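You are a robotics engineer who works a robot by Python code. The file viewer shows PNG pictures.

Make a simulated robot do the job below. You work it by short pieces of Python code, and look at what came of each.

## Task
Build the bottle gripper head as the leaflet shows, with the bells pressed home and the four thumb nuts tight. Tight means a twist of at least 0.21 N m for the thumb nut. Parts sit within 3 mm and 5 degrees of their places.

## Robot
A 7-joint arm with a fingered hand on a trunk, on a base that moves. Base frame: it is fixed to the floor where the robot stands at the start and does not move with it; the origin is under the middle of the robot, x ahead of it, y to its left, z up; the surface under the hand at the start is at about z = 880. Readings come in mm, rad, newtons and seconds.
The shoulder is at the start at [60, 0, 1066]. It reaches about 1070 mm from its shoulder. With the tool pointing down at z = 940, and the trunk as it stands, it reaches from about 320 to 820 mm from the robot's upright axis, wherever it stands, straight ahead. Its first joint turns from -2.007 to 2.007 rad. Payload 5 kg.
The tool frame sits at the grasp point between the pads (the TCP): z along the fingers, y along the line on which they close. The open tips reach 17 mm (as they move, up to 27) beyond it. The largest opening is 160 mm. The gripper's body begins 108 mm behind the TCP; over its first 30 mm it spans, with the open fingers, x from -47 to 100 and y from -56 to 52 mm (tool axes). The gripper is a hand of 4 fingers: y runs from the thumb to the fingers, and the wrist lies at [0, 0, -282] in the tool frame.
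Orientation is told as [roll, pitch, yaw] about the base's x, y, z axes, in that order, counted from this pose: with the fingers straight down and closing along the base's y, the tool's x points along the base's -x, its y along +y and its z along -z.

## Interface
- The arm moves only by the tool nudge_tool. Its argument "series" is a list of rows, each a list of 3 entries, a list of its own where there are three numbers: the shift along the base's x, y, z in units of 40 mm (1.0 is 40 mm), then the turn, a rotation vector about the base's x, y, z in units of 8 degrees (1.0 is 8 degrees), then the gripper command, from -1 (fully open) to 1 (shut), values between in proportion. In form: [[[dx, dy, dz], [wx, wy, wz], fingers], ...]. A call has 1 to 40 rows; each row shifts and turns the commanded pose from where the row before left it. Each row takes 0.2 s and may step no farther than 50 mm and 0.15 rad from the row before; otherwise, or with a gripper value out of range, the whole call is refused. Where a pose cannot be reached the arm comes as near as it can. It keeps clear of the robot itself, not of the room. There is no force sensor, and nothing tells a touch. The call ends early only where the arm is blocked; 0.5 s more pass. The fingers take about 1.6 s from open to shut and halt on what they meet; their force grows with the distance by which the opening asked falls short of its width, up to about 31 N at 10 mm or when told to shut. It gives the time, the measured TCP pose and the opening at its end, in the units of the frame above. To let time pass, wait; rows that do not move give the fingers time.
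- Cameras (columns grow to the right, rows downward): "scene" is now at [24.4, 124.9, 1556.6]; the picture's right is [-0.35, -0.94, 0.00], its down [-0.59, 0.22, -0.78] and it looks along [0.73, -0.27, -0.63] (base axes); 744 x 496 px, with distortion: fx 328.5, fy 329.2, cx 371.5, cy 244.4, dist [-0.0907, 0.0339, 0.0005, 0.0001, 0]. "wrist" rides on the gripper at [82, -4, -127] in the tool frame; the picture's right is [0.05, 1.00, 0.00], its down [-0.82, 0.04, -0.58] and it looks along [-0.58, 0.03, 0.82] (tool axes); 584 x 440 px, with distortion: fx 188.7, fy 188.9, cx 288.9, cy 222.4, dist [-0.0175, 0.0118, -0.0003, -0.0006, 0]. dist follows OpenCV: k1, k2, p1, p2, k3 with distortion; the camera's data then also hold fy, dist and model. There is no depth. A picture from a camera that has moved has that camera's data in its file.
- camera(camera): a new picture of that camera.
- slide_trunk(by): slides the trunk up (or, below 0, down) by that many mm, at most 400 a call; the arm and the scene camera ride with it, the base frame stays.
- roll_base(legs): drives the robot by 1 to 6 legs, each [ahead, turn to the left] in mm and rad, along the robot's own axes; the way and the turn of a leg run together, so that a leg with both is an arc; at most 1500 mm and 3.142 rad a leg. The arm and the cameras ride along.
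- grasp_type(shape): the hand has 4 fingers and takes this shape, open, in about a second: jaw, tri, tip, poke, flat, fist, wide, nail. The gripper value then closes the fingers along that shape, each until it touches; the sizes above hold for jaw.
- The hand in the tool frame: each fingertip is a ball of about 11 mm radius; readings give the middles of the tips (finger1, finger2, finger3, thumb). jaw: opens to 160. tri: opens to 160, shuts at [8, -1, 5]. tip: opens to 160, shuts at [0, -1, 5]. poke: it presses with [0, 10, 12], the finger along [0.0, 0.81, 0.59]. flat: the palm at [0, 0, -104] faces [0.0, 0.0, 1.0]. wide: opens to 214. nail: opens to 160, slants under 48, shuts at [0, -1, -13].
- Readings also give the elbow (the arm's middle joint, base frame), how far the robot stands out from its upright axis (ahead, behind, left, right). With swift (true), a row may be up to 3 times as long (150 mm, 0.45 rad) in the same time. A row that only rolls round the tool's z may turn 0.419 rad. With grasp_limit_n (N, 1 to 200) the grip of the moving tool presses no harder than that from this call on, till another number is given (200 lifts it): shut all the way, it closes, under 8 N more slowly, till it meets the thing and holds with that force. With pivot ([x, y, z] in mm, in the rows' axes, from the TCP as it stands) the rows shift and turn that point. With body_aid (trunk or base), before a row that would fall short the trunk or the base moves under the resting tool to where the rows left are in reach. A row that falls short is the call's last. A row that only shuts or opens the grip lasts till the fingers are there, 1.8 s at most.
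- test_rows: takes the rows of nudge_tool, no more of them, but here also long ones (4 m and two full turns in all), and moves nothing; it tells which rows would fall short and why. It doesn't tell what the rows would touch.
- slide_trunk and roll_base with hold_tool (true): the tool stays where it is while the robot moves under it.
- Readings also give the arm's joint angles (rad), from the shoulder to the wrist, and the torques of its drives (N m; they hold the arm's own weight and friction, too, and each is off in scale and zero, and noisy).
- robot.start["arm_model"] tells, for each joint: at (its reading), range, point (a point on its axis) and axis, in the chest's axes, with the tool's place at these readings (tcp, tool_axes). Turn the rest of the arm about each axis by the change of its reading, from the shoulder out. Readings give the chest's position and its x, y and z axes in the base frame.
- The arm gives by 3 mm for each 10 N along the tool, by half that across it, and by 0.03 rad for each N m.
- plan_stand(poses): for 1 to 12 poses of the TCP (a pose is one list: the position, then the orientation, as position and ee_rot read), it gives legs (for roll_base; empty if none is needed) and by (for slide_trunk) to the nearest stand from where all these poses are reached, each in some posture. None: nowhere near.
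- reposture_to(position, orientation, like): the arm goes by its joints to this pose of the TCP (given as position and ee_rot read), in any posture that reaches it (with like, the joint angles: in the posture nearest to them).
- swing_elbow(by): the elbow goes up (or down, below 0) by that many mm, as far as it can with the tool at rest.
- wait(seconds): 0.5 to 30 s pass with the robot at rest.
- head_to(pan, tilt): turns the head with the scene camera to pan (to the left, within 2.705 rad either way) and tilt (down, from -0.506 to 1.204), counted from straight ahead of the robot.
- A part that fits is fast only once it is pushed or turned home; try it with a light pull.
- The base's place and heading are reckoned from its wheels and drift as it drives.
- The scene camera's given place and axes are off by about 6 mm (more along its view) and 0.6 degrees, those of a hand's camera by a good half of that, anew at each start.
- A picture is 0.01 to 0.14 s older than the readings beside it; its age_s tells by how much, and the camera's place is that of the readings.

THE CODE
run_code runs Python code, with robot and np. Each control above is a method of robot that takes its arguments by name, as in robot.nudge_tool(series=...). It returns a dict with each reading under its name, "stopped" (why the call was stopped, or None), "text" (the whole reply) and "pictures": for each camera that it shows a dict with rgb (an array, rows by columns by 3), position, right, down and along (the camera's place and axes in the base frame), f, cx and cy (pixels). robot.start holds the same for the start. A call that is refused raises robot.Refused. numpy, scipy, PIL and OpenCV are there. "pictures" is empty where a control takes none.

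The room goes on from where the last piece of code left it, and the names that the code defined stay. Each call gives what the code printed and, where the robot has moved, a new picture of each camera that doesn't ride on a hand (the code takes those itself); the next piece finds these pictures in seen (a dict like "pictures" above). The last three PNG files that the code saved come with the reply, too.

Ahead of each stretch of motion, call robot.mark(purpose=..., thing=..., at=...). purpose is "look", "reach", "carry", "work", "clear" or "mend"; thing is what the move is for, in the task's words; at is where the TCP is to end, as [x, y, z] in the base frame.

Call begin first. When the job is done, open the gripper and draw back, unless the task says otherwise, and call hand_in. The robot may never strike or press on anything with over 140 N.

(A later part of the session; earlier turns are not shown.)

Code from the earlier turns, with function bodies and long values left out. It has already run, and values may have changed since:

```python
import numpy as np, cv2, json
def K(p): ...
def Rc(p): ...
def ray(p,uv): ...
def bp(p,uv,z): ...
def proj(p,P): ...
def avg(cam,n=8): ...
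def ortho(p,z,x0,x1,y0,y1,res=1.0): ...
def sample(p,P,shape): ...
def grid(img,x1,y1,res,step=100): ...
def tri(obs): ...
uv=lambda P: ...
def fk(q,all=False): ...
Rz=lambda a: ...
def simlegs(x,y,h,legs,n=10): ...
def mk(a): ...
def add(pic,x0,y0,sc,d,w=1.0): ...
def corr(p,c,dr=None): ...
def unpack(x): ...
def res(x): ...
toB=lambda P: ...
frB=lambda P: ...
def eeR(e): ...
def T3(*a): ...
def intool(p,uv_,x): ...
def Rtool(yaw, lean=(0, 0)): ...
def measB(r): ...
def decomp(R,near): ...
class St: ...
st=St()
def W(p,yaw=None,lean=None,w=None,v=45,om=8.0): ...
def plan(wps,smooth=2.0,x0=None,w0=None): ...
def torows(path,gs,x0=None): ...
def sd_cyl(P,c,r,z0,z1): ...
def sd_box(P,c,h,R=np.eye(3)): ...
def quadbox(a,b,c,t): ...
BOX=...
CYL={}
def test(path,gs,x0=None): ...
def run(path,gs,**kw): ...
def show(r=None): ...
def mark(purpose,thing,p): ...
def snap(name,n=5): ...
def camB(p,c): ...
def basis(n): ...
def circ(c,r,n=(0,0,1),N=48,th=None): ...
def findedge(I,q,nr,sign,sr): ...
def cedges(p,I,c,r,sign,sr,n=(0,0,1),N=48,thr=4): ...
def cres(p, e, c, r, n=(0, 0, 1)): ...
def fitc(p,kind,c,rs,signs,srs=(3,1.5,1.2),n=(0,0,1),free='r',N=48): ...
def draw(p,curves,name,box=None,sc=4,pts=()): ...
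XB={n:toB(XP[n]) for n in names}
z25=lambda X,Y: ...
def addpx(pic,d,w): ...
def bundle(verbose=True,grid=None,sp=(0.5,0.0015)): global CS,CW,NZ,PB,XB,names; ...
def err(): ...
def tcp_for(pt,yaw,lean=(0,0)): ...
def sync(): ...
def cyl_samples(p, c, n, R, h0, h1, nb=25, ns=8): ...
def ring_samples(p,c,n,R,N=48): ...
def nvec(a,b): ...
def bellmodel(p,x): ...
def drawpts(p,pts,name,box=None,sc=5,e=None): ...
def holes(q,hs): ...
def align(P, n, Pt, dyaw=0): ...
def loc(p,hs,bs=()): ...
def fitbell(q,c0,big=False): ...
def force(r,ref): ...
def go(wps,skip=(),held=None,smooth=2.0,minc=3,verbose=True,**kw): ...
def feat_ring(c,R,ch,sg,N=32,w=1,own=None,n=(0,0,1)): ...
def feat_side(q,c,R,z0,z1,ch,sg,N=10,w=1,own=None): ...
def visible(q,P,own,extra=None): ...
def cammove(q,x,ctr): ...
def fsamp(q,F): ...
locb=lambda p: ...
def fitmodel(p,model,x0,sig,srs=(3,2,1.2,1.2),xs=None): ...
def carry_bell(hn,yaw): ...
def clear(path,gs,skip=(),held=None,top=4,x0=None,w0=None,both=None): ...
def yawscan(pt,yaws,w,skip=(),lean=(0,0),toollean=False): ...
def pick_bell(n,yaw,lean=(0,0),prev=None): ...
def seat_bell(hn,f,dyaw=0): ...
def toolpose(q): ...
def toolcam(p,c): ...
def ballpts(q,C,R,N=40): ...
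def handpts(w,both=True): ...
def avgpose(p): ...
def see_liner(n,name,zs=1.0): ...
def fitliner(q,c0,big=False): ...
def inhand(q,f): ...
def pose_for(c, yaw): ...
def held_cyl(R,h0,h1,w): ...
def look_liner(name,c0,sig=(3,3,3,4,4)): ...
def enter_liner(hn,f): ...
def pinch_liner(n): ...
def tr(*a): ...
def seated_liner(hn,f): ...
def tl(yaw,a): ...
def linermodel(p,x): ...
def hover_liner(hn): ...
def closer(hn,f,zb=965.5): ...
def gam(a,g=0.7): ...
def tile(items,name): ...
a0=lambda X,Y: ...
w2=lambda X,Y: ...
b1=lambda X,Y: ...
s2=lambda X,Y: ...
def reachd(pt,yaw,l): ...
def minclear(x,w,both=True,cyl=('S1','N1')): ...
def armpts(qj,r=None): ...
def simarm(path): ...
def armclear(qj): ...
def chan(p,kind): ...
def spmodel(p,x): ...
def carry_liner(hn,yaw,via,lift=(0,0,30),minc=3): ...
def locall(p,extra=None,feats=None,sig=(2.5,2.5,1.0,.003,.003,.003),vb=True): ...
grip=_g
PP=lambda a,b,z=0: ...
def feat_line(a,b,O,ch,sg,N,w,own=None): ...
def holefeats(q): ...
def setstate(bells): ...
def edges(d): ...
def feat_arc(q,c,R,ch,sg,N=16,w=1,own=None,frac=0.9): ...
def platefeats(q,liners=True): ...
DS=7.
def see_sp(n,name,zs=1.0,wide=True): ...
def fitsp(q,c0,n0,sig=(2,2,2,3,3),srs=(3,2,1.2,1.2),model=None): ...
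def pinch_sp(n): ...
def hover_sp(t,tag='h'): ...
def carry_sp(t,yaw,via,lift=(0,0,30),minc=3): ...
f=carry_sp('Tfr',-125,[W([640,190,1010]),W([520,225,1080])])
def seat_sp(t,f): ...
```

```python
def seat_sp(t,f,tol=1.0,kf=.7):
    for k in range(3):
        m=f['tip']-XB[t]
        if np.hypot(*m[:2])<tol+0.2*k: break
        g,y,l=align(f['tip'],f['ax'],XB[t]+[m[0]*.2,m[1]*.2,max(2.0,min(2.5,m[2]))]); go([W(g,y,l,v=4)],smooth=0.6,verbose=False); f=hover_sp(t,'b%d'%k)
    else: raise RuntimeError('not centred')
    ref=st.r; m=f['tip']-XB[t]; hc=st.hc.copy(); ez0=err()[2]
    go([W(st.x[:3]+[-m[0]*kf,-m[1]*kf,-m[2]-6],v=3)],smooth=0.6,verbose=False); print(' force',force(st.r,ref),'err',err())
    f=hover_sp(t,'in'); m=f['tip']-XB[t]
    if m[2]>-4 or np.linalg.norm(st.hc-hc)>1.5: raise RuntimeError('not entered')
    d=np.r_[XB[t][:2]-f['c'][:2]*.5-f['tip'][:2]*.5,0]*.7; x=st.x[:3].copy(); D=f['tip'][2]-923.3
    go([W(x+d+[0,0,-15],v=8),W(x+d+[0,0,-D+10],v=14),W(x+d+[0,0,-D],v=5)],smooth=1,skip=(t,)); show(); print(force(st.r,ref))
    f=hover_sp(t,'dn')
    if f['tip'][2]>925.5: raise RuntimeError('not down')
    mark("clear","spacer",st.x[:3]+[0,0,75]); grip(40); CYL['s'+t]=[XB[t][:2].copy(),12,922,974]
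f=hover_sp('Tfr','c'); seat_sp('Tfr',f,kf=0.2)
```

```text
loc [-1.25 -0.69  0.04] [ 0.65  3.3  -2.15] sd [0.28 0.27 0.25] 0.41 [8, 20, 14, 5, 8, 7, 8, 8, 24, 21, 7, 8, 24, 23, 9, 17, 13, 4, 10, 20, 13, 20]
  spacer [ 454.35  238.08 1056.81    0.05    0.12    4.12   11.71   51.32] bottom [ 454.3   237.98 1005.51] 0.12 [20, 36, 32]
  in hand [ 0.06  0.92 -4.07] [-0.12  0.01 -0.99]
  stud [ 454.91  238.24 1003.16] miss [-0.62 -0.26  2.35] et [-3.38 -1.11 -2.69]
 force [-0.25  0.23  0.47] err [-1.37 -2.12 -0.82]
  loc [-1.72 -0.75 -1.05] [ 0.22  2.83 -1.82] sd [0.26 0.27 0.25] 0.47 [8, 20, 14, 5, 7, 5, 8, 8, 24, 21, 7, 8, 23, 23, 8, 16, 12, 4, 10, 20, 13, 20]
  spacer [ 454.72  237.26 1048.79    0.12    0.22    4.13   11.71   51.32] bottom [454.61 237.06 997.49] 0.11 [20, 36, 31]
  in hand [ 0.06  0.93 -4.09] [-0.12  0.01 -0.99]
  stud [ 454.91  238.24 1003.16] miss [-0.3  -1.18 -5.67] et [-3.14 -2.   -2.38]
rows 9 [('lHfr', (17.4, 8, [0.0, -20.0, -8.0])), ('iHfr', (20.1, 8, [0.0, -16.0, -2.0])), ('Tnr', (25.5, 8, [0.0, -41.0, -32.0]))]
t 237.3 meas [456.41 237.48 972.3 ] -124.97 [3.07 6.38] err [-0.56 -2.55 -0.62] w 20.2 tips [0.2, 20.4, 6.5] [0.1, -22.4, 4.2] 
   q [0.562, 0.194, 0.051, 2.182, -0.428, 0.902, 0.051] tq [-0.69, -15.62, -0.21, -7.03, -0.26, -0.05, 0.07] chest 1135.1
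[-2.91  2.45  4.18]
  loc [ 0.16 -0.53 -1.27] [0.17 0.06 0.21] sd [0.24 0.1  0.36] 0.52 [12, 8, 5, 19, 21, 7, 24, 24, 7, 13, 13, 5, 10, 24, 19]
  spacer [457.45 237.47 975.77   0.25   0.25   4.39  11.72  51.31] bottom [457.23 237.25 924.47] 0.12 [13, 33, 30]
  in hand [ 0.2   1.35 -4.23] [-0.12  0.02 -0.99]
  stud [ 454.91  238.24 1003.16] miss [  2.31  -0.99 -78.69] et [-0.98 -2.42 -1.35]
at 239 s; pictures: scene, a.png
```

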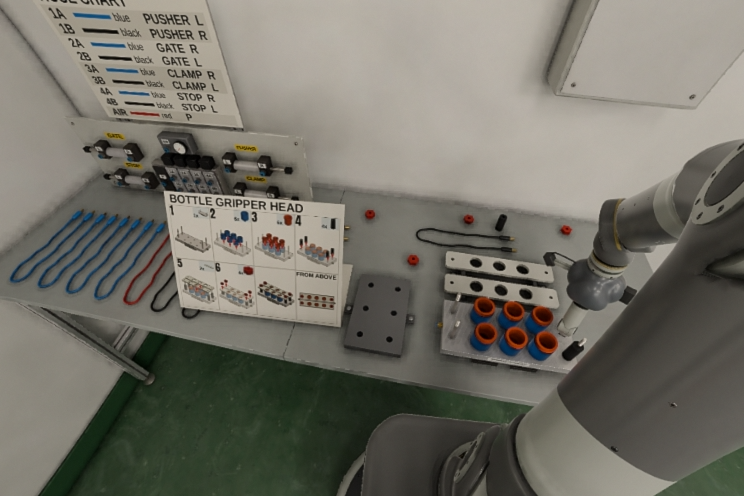

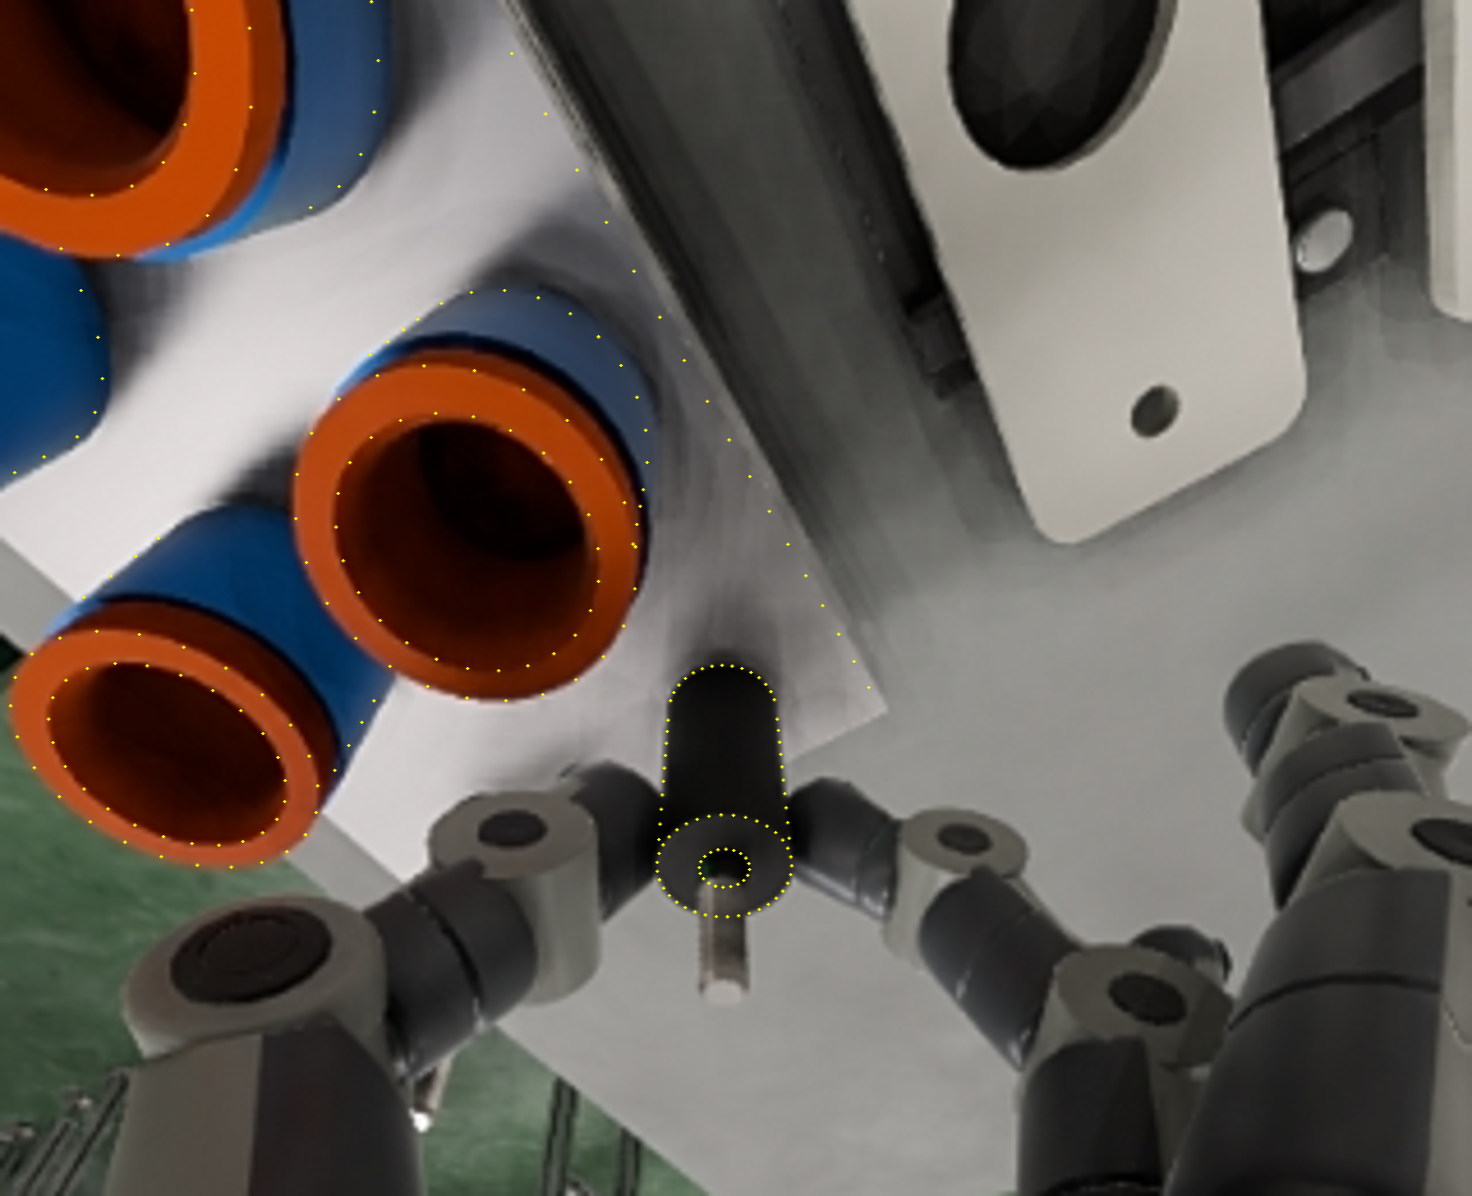

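```python
print(yawscan(XB['S2']-[0,0,DS],range(-40,46,10),42,skip=('S2','bench'),lean=(-10,0),toollean=True))
print(yawscan(np.r_[XB['Tfl'][:2],967],range(-140,46,10),40,skip=('Tfl',),lean=(-10,0),toollean=True))
yaw=-5; l=tl(yaw,-10); g=tcp_for(XB['S2']-[0,0,DS],yaw,l)+[0,0,35]; x=st.x[:3].copy()
wps=[W(x+[0,0,25],v=20),W(x+[0,0,70],v=30),W([520,255,1046],-105,w=42),W([690,315,1010],-25,l),W(g+[-8,0,8],yaw,v=35),W(g,v=15)]
pa,ga=plan(wps); print(len(pa),clear(pa,ga,skip=('sTfr',)),test(pa,ga)); Q=simarm(pa); print([armclear(q)['wallbox'] for q in Q]); print(Q[-1],reachd(XB['S2'],yaw,l))
```

```text
-40:-19wall -30:-4wall -20:11N3 -10:13N3 0:20cable3 10:19cable3 20:19cable3 30:19cable3 40:19cable3
-140:10lHfl -130:16lHfl -120:19Tnl -110:10Tnl -100:1Tnl -90:-6Tnl -80:-7Tnl -70:-0Tnl -60:8Tnl -50:13lHfl -40:7lHfl -30:2lHfl -20:-3lHfl -10:-6lHfl 0:-8lHfl 10:-7lHfl 20:-4lHfl 30:1lHfl 40:7lHfl
22 [('Tfr', (14.5, 2, [0.0, -32.0, 4.0])), ('lHfr', (14.5, 0, [0.0, -35.0, -2.0])), ('iHfr', (15.7, 0, [0.0, -32.0, 4.0])), ('sTnr', (17.6, 0, [0.0, -35.0, -2.0]))] every row is in reach
fingertips at the last pose, as now bent (base frame): [[877.0, -262.0, 968.0], [822.0, -346.0, 954.0], [910.0, -312.0, 975.0], [773.0, -383.0, 955.0]]
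[340, 338, 337, 328, 308, 285, 268, 258, 247, 237, 227, 217, 207, 196, 186, 175, 157, 130, 103, 84, 78, 78]
[ 0.46  0.82  0.41  1.26 -0.65  1.12 -1.74] (np.float64(673.0086709668365), array([ 759.31,  347.63, 1210.64]))
at 239 s; pictures: scene
```

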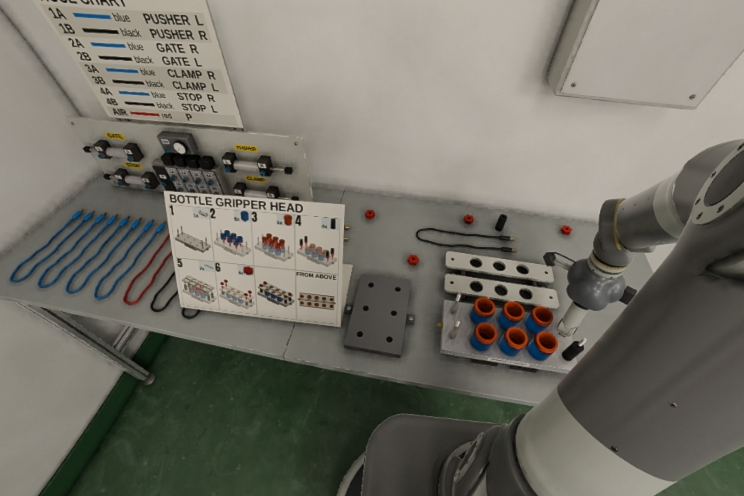

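```python
yaw=-4; l=tl(yaw,-11); g=tcp_for(XB['S2']-[0,0,DS],yaw,l)+[0,0,28]; x=st.x[:3].copy()
wps=[W(x+[0,0,25],v=20),W(x+[0,0,70],v=30),W([520,255,1046],-105,w=42),W([690,315,1000],-25,l),W(g+[-14,0,8],yaw,v=35),W(g,v=15)]
pa,ga=plan(wps); print(len(pa),clear(pa,ga,skip=('sTfr',))); Q=simarm(pa); print([armclear(q)['wallbox'] for q in Q])
mark("reach","spacer",g-[0,0,28]); go(wps,skip=('sTfr',)); show(); f=see_sp('S2','S2a')
```

```text
22 [('Tfr', (14.5, 2, [0.0, -32.0, 4.0])), ('lHfr', (14.5, 0, [0.0, -35.0, -2.0])), ('iHfr', (15.7, 0, [0.0, -32.0, 4.0])), ('S2', (16.4, 21, [0.0, 32.0, 6.0]))]
[339, 338, 337, 328, 307, 284, 268, 258, 248, 238, 229, 219, 209, 199, 190, 179, 161, 135, 109, 93, 88, 87]
rows 22 [('Tfr', (14.5, 2, [0.0, -32.0, 4.0])), ('lHfr', (14.5, 0, [0.0, -35.0, -2.0])), ('iHfr', (15.7, 0, [0.0, -32.0, 4.0]))]
t 243.6 meas [805.47 342.49 953.3 ] -3.91 [-10.75   0.68] err [-2.55 -0.86 -0.61] w 41.1 tips [0.1, 31.0, 6.5] [0.4, -32.9, 4.4] 
   q [0.478, 0.813, 0.431, 1.3, -0.66, 1.07, -1.733] tq [0.43, -27.74, 5.73, -8.28, 0.12, -0.17, 0.04] chest 1135.5
  spacer [809.84 346.39 927.21] was [809.02 344.08 928.  ] [ 4.29 11.61 51.08] 0.1 [20, 28, 35]
at 244 s; pictures: scene, a.png
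```

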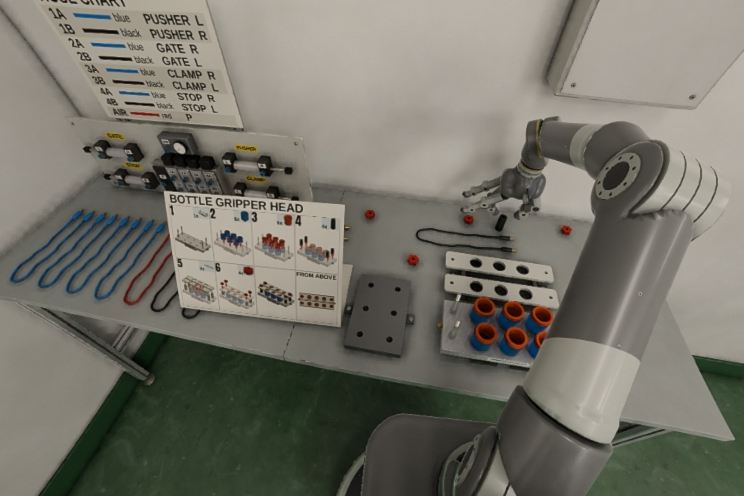

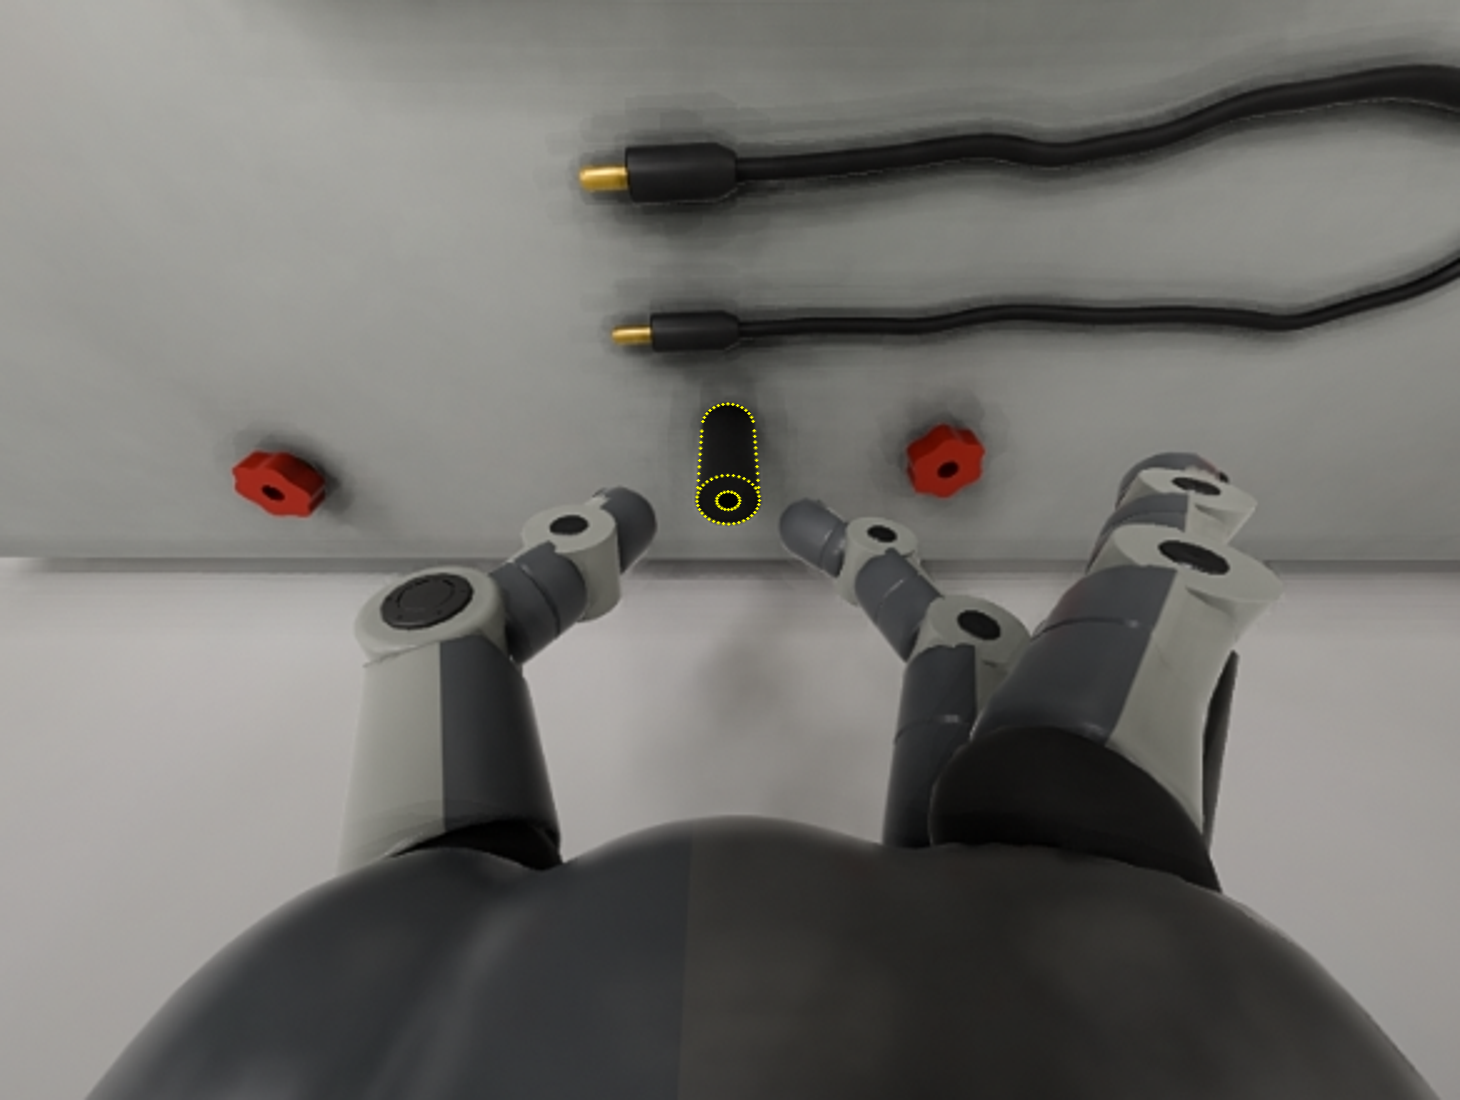

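```python
pinch_sp('S2')
```

```text
rows 4 [('wallbox', (28.8, 0, [0.0, 0.0, -290.0])), ('bench', (31.3, 3, [0.0, -34.0, 4.0])), ('cable3', (37.2, 3, [0.0, -34.0, 4.0]))]
t 244.6 meas [809.97 344.74 924.  ] -3.91 [-10.86   0.69] err [-0.39 -1.43 -1.55] w 41.1 tips [0.1, 31.0, 6.5] [0.4, -32.9, 4.4] 
   q [0.466, 0.855, 0.419, 1.307, -0.66, 1.011, -1.698] tq [-0.21, -28.33, 5.72, -7.99, -0.04, -0.2, 0.02] chest 1135.5
  spacer [811.47 345.59 927.45] was [809.84 346.39 927.21] [ 4.36 11.75 51.53] 0.09 [20, 27, 35]
  off [1.12 0.34 1.99]
t 246.3 meas [809.98 344.6  924.3 ] -3.91 [-10.86   0.69] err [-0.38 -1.57 -1.25] w 20.4 tips [0.1, 19.0, 6.5] [-0.1, -22.1, 2.6] 
   q [0.466, 0.853, 0.419, 1.307, -0.66, 1.011, -1.698] tq [-0.05, -27.69, 5.7, -8.4, -0.04, -0.14, -0.01] chest 1135.5
  spacer [811.48 345.27 927.96   0.45   1.22   4.34  11.7   51.32] bottom [811.08 344.18 876.68] 0.1 [20, 27, 32]
  in hand [-2.79  1.   -3.81] [-0.2   0.02 -0.98]
at 246 s; pictures: scene, a.png, b.png
```

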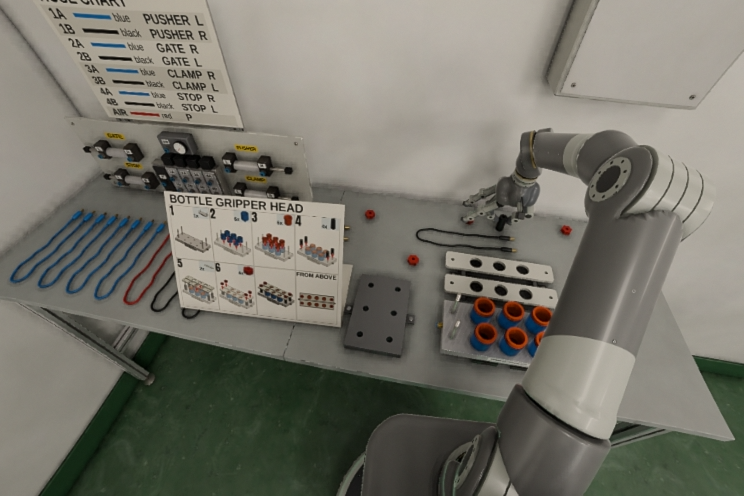

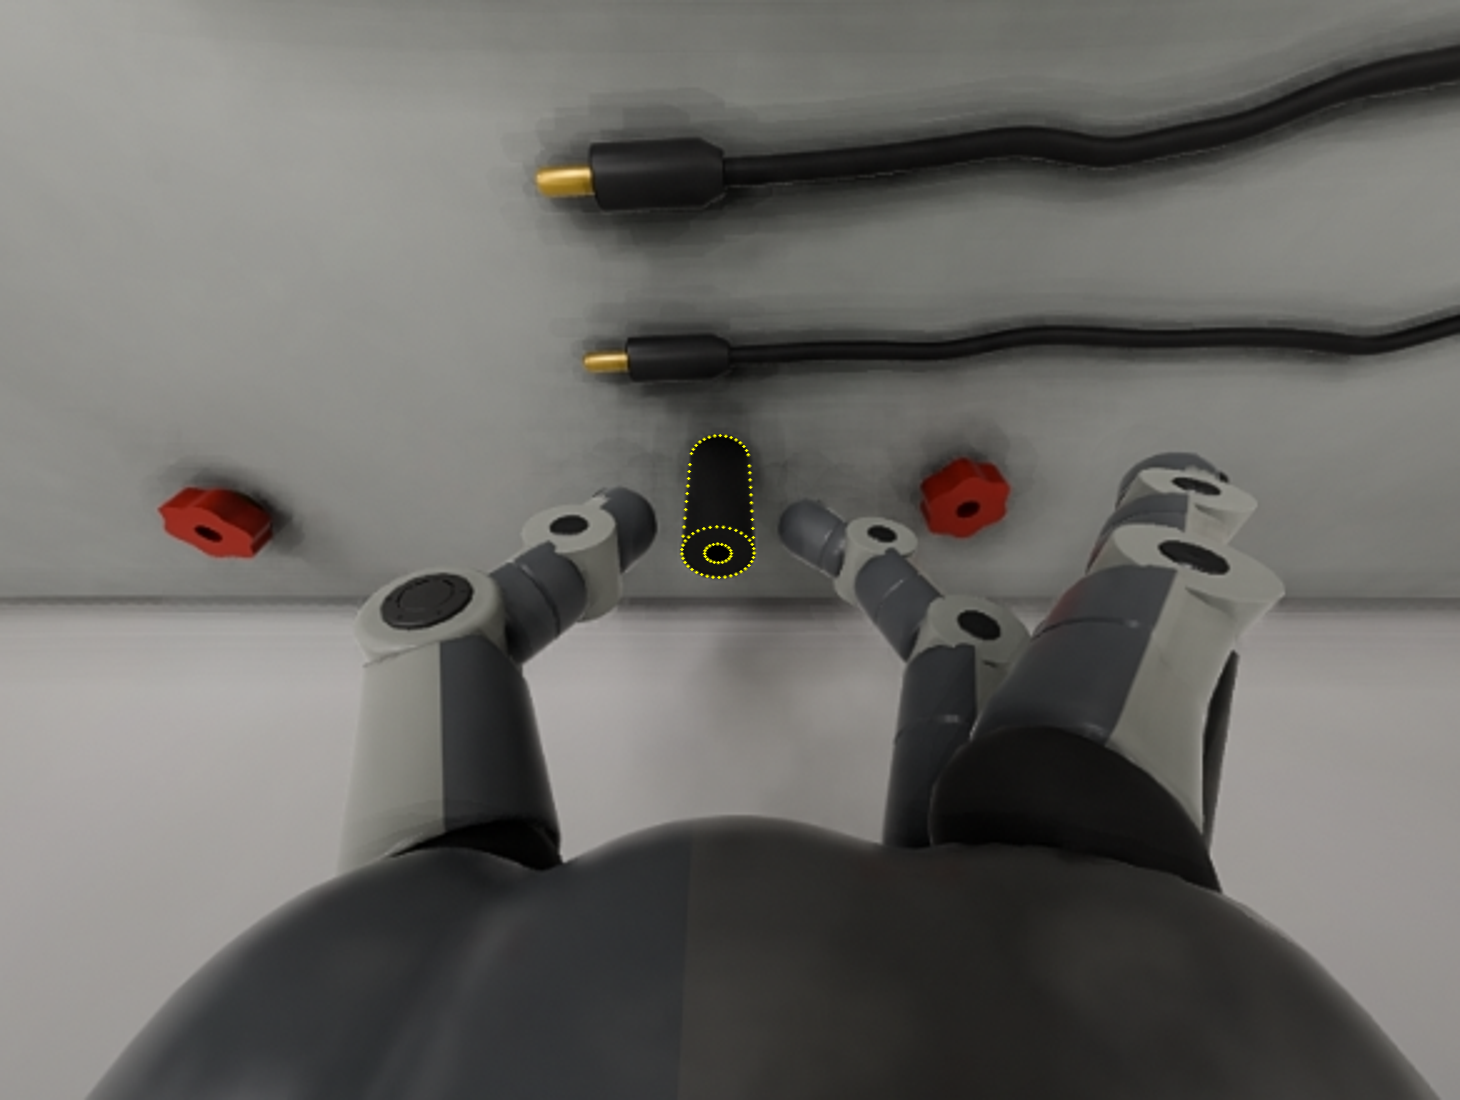

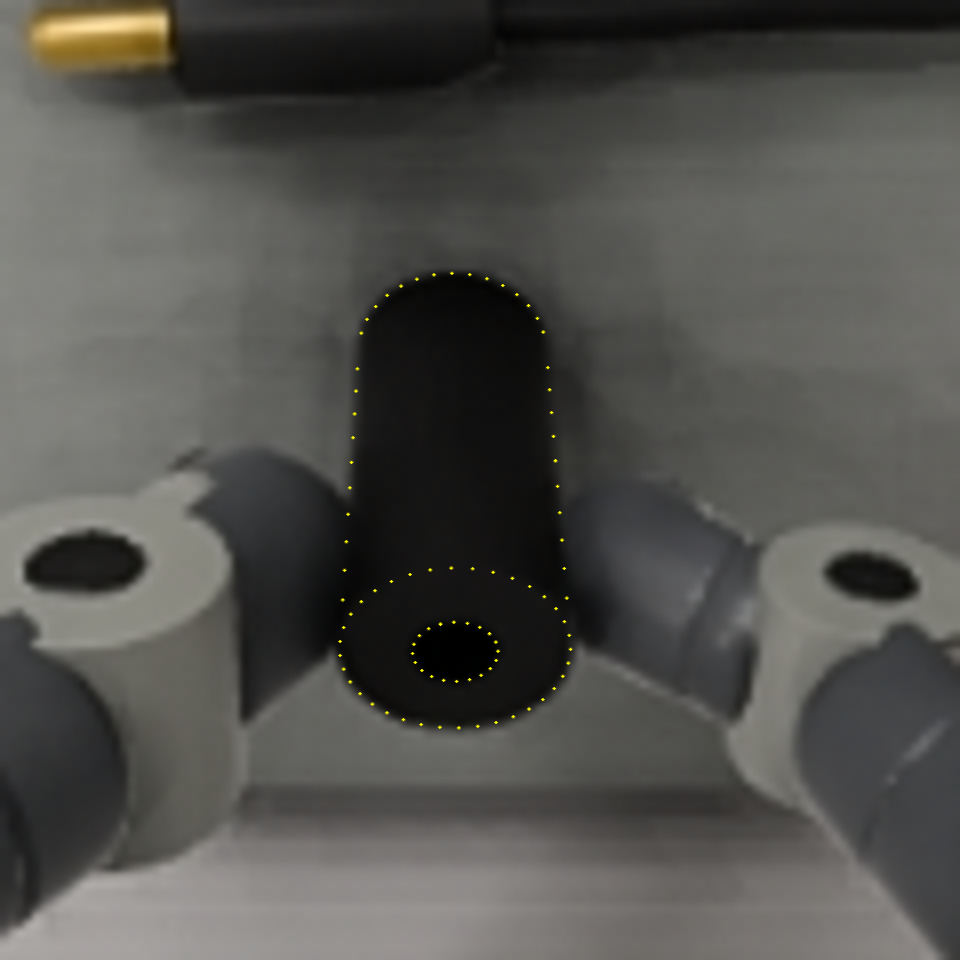

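```python
OFF=np.array([2.5,1.0,1.0])
f=carry_sp('Tfl',-51,[W([740,375,985],-12),W([540,470,1078],-45)],lift=(-2,0,26))
```

```text
[ 460.36  496.17 1058.16] [-8.12  7.9 ]
rows 16 [('Tfl', (8.3, 15, [9.0, -4.0, 39.0])), ('N3', (17.2, 0, [30.0, 94.0, 5.0])), ('cable3', (23.3, 0, [30.0, 94.0, 5.0]))]
t 249.9 meas [ 458.43  494.77 1057.6 ] -50.82 [-8.1   7.88] err [-1.92 -1.4  -0.56] w 20.2 tips [0.1, 19.0, 6.5] [-0.1, -22.1, 2.6] 
   q [0.44, -0.176, 0.579, 2.321, -0.351, 1.0, -0.709] tq [-0.11, -6.94, -2.15, -8.33, -0.26, -0.23, -0.02] chest 1136.2
  loc [-1.4  -0.07 -0.82] [ 0.6  -2.33  3.3 ] sd [0.28 0.33 0.38] 0.29 [40, 6, 20, 7, 8, 24, 24, 7, 24, 24, 6, 13, 14, 4, 10, 12, 10, 20, 20]
  spacer [ 458.43  493.65 1060.71   -0.31    0.37    4.3    11.73   51.33] bottom [ 458.71  493.32 1009.42] 0.19 [20, 33, 34]
  in hand [-2.48  1.05 -4.23] [-0.19  0.03 -0.98]
  stud [ 459.81  494.19 1003.16] miss [-1.1  -0.87  6.25] et [-3.66 -1.86 -2.1 ]
at 250 s; pictures: scene, a.png
```

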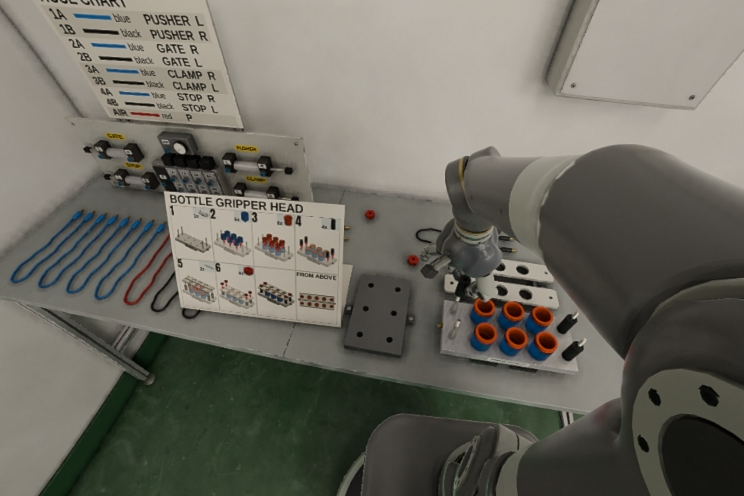

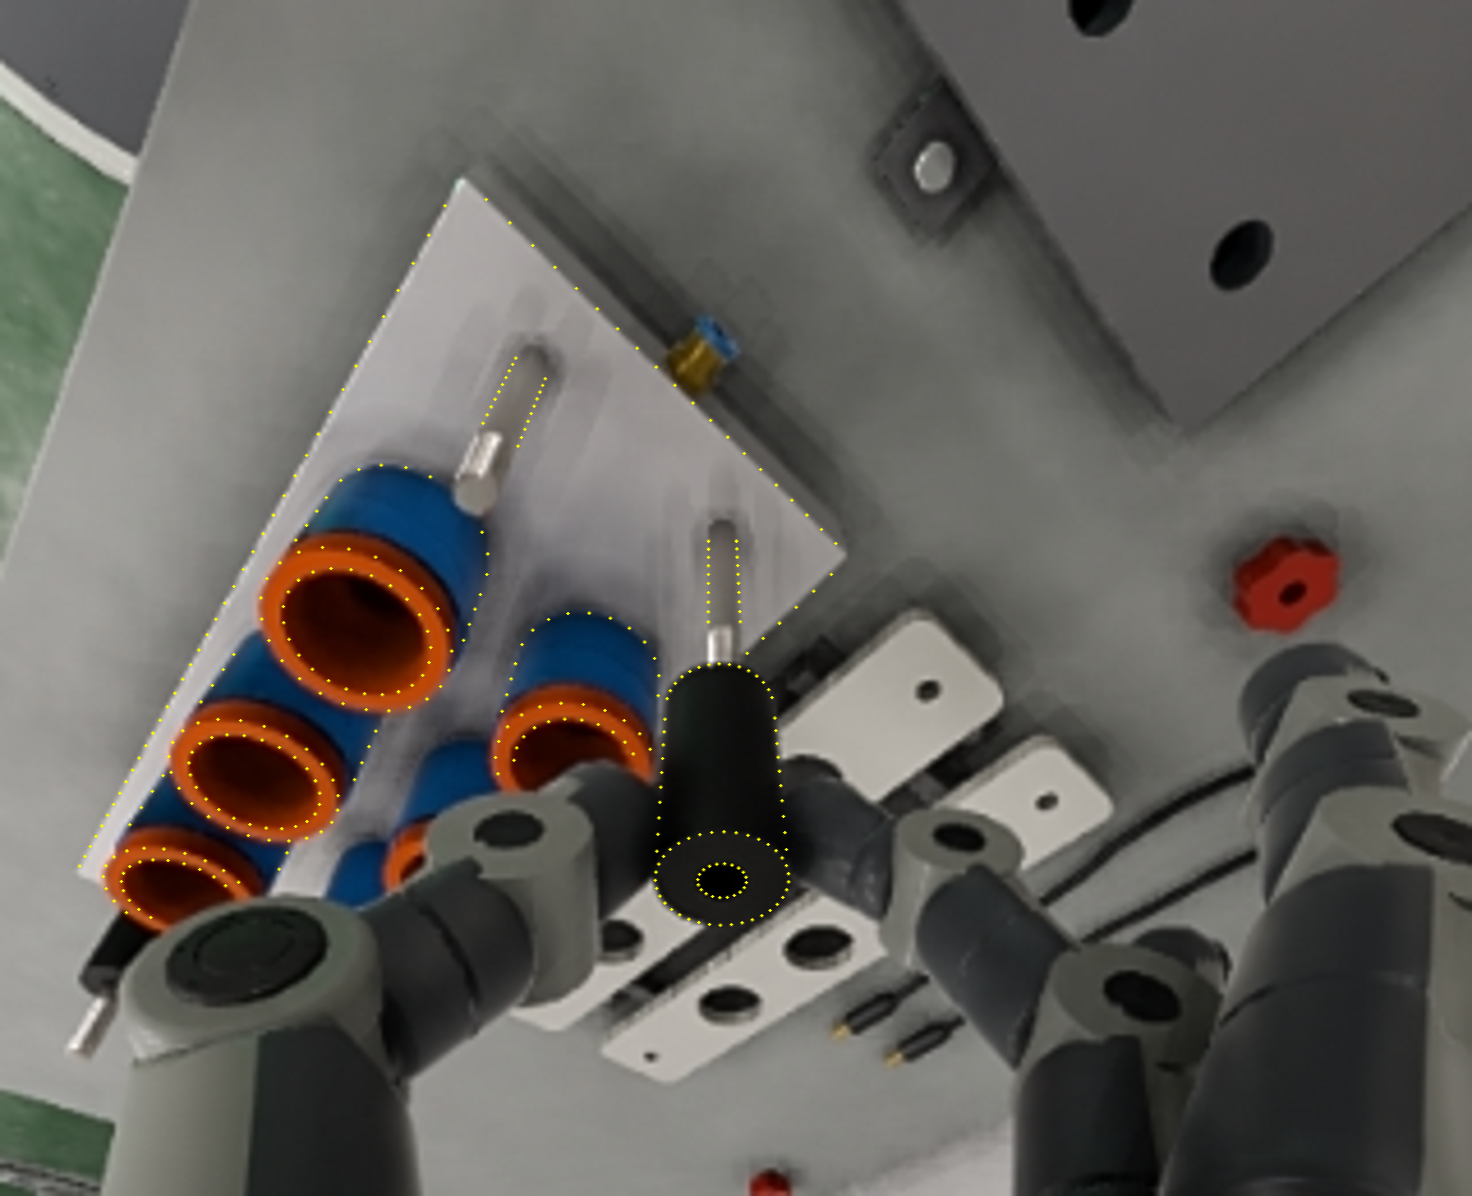

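```python
seat_sp('Tfl',f)
```

```text
loc [-1.95 -0.01 -1.71] [ 1.29 -2.48  1.92] sd [0.27 0.32 0.38] 0.21 [40, 5, 20, 7, 8, 24, 23, 8, 24, 24, 11, 11, 5, 10, 10, 6, 18, 20]
  spacer [ 458.36  494.09 1056.77   -0.25    0.44    4.29   11.72   51.33] bottom [ 458.59  493.69 1005.47] 0.17 [20, 34, 34]
  in hand [-2.29  1.05 -4.48] [-0.19  0.03 -0.98]
  stud [ 459.81  494.19 1003.16] miss [-1.22 -0.49  2.31] et [-4.73 -1.98 -2.51]
  loc [-1.77  0.04 -1.98] [ 1.53 -2.74  0.99] sd [0.27 0.32 0.38] 0.29 [40, 5, 20, 7, 8, 24, 23, 8, 24, 24, 4, 14, 14, 6, 10, 12, 9, 20, 20]
  spacer [ 460.17  494.39 1057.01    0.04   -0.06    4.29   11.73   51.32] bottom [ 460.13  494.44 1005.71] 0.2 [20, 35, 34]
  in hand [-2.04  1.05 -4.86] [-0.18  0.03 -0.98]
  stud [ 459.81  494.19 1003.16] miss [0.32 0.25 2.55] et [-3.94 -1.88 -2.58]
 force [-1.35  1.03  1.92] err [-1.26 -1.99 -0.97]
  loc [-2.56  0.36 -1.56] [ 1.36 -1.91  1.77] sd [0.25 0.32 0.36] 0.29 [40, 5, 20, 7, 7, 24, 24, 8, 22, 24, 10, 10, 6, 10, 7, 20, 20]
  spacer [ 460.34  494.27 1049.34   -0.09   -0.11    4.26   11.72   51.33] bottom [460.42 494.37 998.04] 0.18 [20, 36, 33]
  in hand [-1.88  1.   -5.1 ] [-0.18  0.03 -0.98]
  stud [ 459.81  494.19 1003.16] miss [ 0.61  0.18 -5.12] et [-3.37 -1.94 -1.91]
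rows 9 [('Tnl', (15.4, 8, [0.0, -50.0, -42.0])), ('lHfl', (20.5, 8, [0.0, -20.0, -8.0])), ('iHfl', (21.6, 8, [0.0, -12.0, 4.0]))]
t 254.5 meas [461.56 496.11 968.5 ] -50.7 [-7.72  7.01] err [-0.51 -0.18 -2.63] w 19.4 tips [0.1, 19.0, 6.5] [0.0, -23.0, 5.0] 
   q [0.426, 0.035, 0.613, 2.417, -0.482, 0.714, -0.394] tq [-0.17, -10.13, 0.23, -7.15, -0.09, -0.17, -0.05] chest 1136.2
[-6.39  2.27  9.43]
  loc [-1.38 -0.11 -1.63] [ 0.09 -2.19  1.34] sd [0.08 0.37 0.37] 0.19 [40, 20, 6, 8, 13, 13, 10, 9, 11, 10, 11, 11, 8, 3, 16, 7]
  spacer [460.   496.47 973.29   0.4    0.58   4.65  11.73  51.32] bottom [459.64 495.96 921.99] 0.1 [15, 29, 31]
  in hand [-1.94  0.61 -5.65] [-0.18  0.04 -0.98]
  stud [ 459.81  494.19 1003.16] miss [ -0.17   1.77 -81.17] et [-2.98  0.58 -3.77]
at 256 s; pictures: scene, a.png
```

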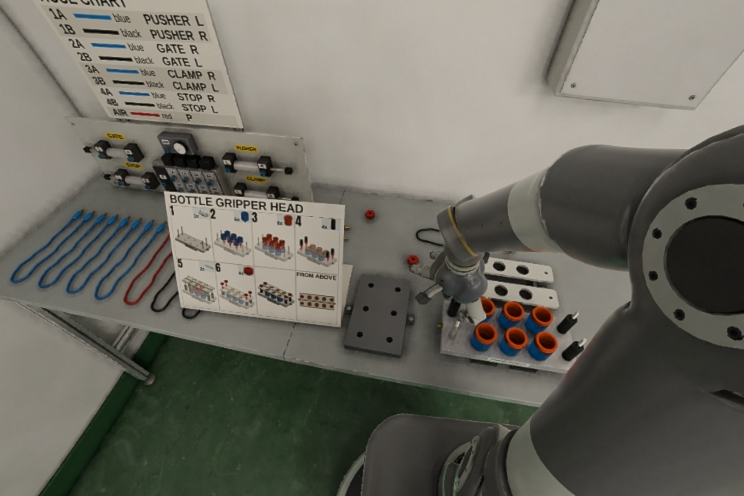

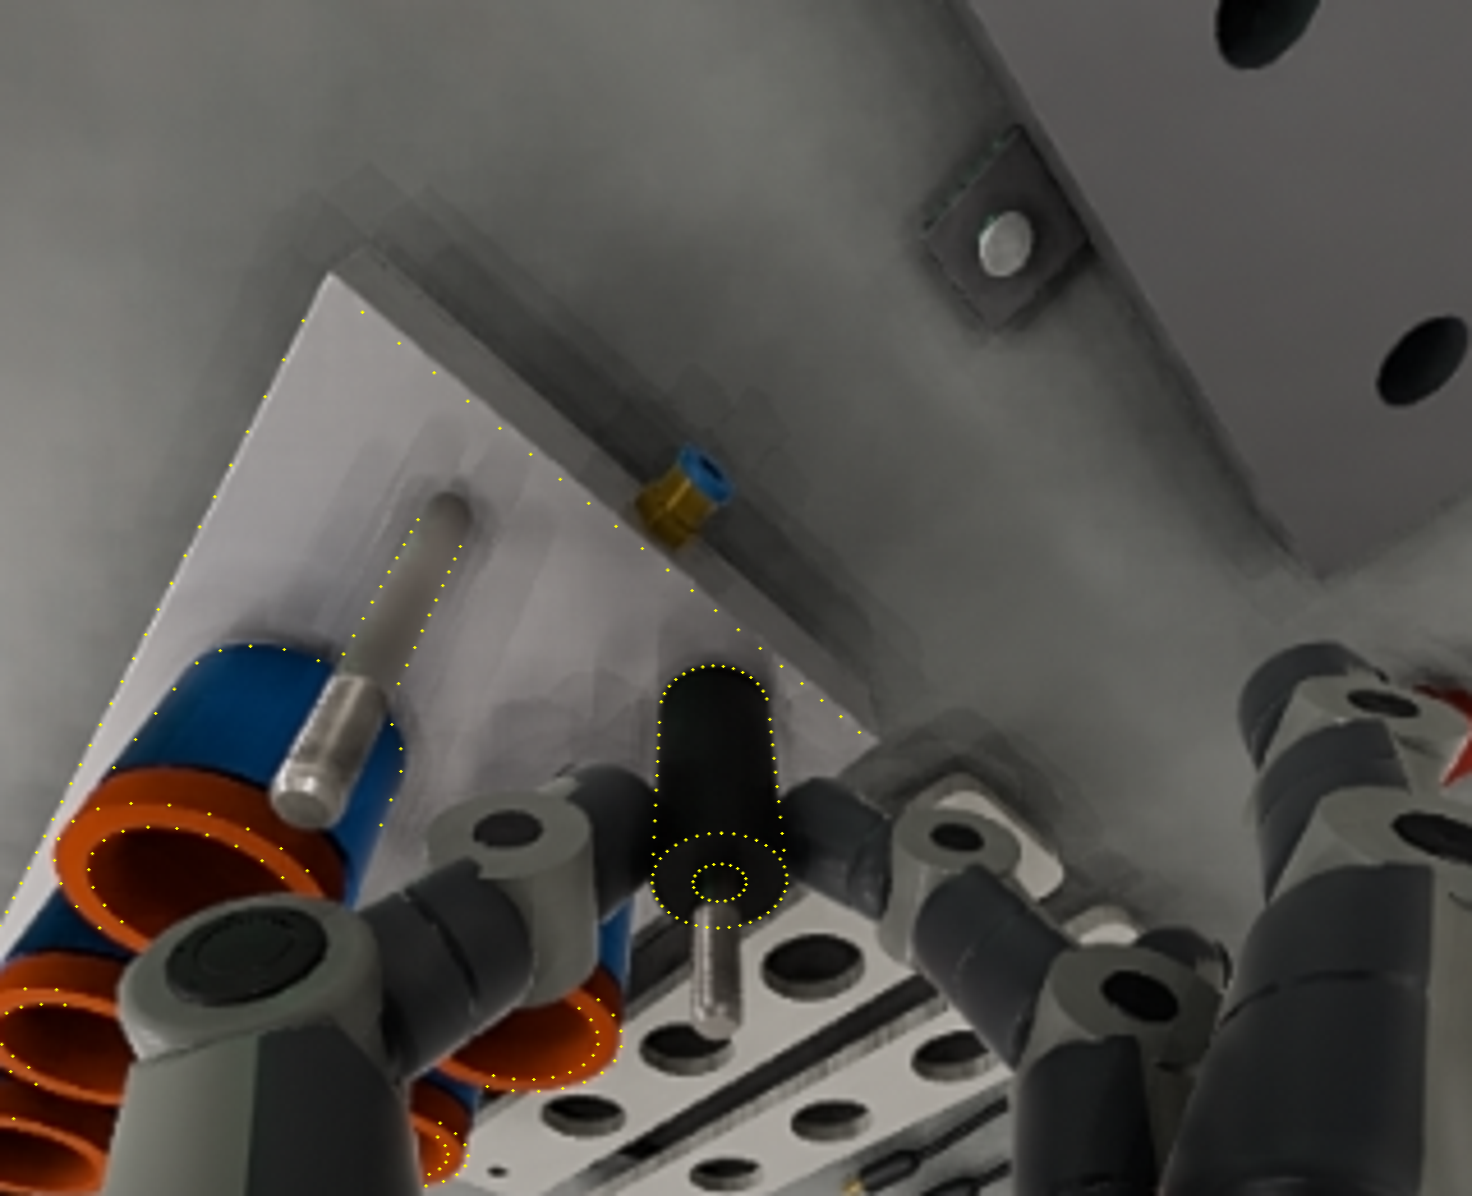

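```python
print(yawscan(XB['S1']-[0,0,DS],range(-30,46,10),42,skip=('S1','bench'),lean=(0,0),toollean=True))
for a in(0,-4,-7): print(a,yawscan(np.r_[XB['Tnl'][:2],967],range(-70,-30,5),40,skip=('Tnl',),lean=(a,0),toollean=True),reachd(np.r_[XB['Tnl'][:2],967],-48,tl(-48,a)))
yaw=8; l=tl(yaw,-3); g=tcp_for(XB['S1']-[0,0,DS],yaw,l)+[0,0,32]; x=st.x[:3].copy()
wps=[W(x+[0,0,25],v=20),W(x+[0,0,70],v=30),W([560,530,1042],-35,w=42),W([695,680,1020],0,l),W([695,830,985],yaw),W(g+[0,-6,8],yaw,v=35),W(g,v=15)]
pa,ga=plan(wps); print(len(pa),clear(pa,ga,skip=('sTfl',),top=8),test(pa,ga)); Q=simarm(pa); print([tuple(armclear(q).values()) for q in Q]); print(Q[-1],reachd(XB['S1'],yaw,l))
```

```text
-30:-15knob1 -20:-18knob1 -10:1knob1 0:14panelparts 10:23cable2 20:17leafprop 30:3leafprop 40:-7leafprop
0 -70:-1Tfl -65:-0Tfl -60:2Tfl -55:5Tfl -50:9Tfl -45:10lHnl -40:7lHnl -35:4lHnl (np.float64(321.8553813895612), array([ 395.23,  494.88, 1254.  ]))
-4 -70:0Tfl -65:1Tfl -60:4Tfl -55:7Tfl -50:12Tfl -45:10lHnl -40:7lHnl -35:4lHnl (np.float64(311.63702654853336), array([ 381.83,  509.76, 1253.3 ]))
-7 -70:-0Tfl -65:2Tfl -60:5Tfl -55:9Tfl -50:13lHnl -45:10lHnl -40:7lHnl -35:4lHnl (np.float64(304.28646868391706), array([ 371.82,  520.87, 1251.86]))
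18 [('Tfl', (11.7, 3, [0.0, -32.0, 4.0])), ('lHfl', (13.7, 0, [0.0, -32.0, 4.0])), ('iHfl', (13.9, 0, [0.0, -32.0, 4.0])), ('Tnl', (16.4, 0, [0.0, -57.0, -42.0])), ('S1', (19.4, 17, [0.0, 32.0, 6.0])), ('lHnl', (20.7, 0, [0.0, -46.0, -23.0])), ('iHnl', (24.1, 0, [0.0, -35.0, -2.0])), ('panelparts', (26.5, 17, [-30.0, 124.0, -14.0]))] every row is in reach
fingertips at the last pose, as now bent (base frame): [[1170.0, 204.0, 968.0], [1136.0, 113.0, 949.0], [1217.0, 167.0, 972.0], [1096.0, 65.0, 952.0]]
[(286, 433, 542), (292, 432, 545), (303, 431, 550), (305, 422, 544), (292, 400, 520), (271, 376, 486), (252, 360, 450), (235, 354, 414), (223, 353, 378), (218, 351, 343), (214, 355, 309), (202, 369, 272), (187, 390, 236), (175, 408, 202), (163, 427, 174), (151, 443, 155), (143, 453, 145), (140, 454, 142)]
[-0.3   1.01  0.64  0.99 -1.03  1.49 -1.24] (np.float64(722.7297112983832), array([ 674.94,  882.92, 1214.61]))
at 256 s; pictures: scene
```

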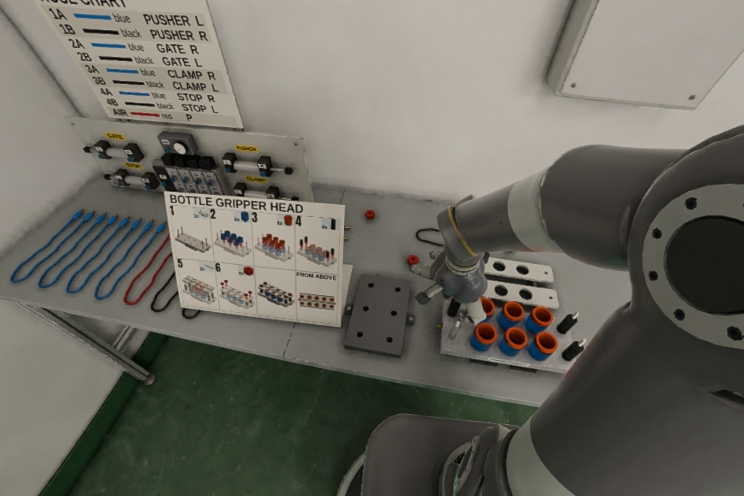

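```python
print([c for c in clear(pa,ga,skip=('sTfl',),top=30) if c[0].startswith(('leaf','knob','cable'))])
mark("reach","spacer",g-[0,0,32]); run(pa,ga); show(); f=see_sp('S1','S1a')
```

```text
[('leaflet', (30.0, 13, [82.0, -4.0, -127.0])), ('knob2', (33.0, 17, [-30.0, 69.0, -72.0])), ('knob1', (45.9, 17, [-30.0, 124.0, -14.0])), ('leafprop', (53.6, 17, [30.0, 124.0, -14.0])), ('cable1', (54.4, 17, [0.0, -34.0, 4.0])), ('cable2', (58.5, 17, [0.0, -34.0, 4.0])), ('cable3', (115.6, 11, [0.0, -34.0, 4.0]))]
t 260.1 meas [688.02 883.94 956.1 ] 8.18 [-2.89 -0.42] err [-1.53 -1.03 -1.89] w 40.9 tips [-0.6, 31.0, 7.5] [-0.3, -34.1, 3.8] 
   q [-0.288, 1.005, 0.644, 1.004, -1.021, 1.482, -1.234] tq [-0.01, -29.83, 8.25, -7.59, 0.11, -0.03, 0.02] chest 1136.3
  spacer [690.98 885.54 928.07] was [689.7 885.8 928. ] [ 4.4  11.62 51.63] 0.19 [20, 27, 34]
at 260 s; pictures: scene, a.png
```

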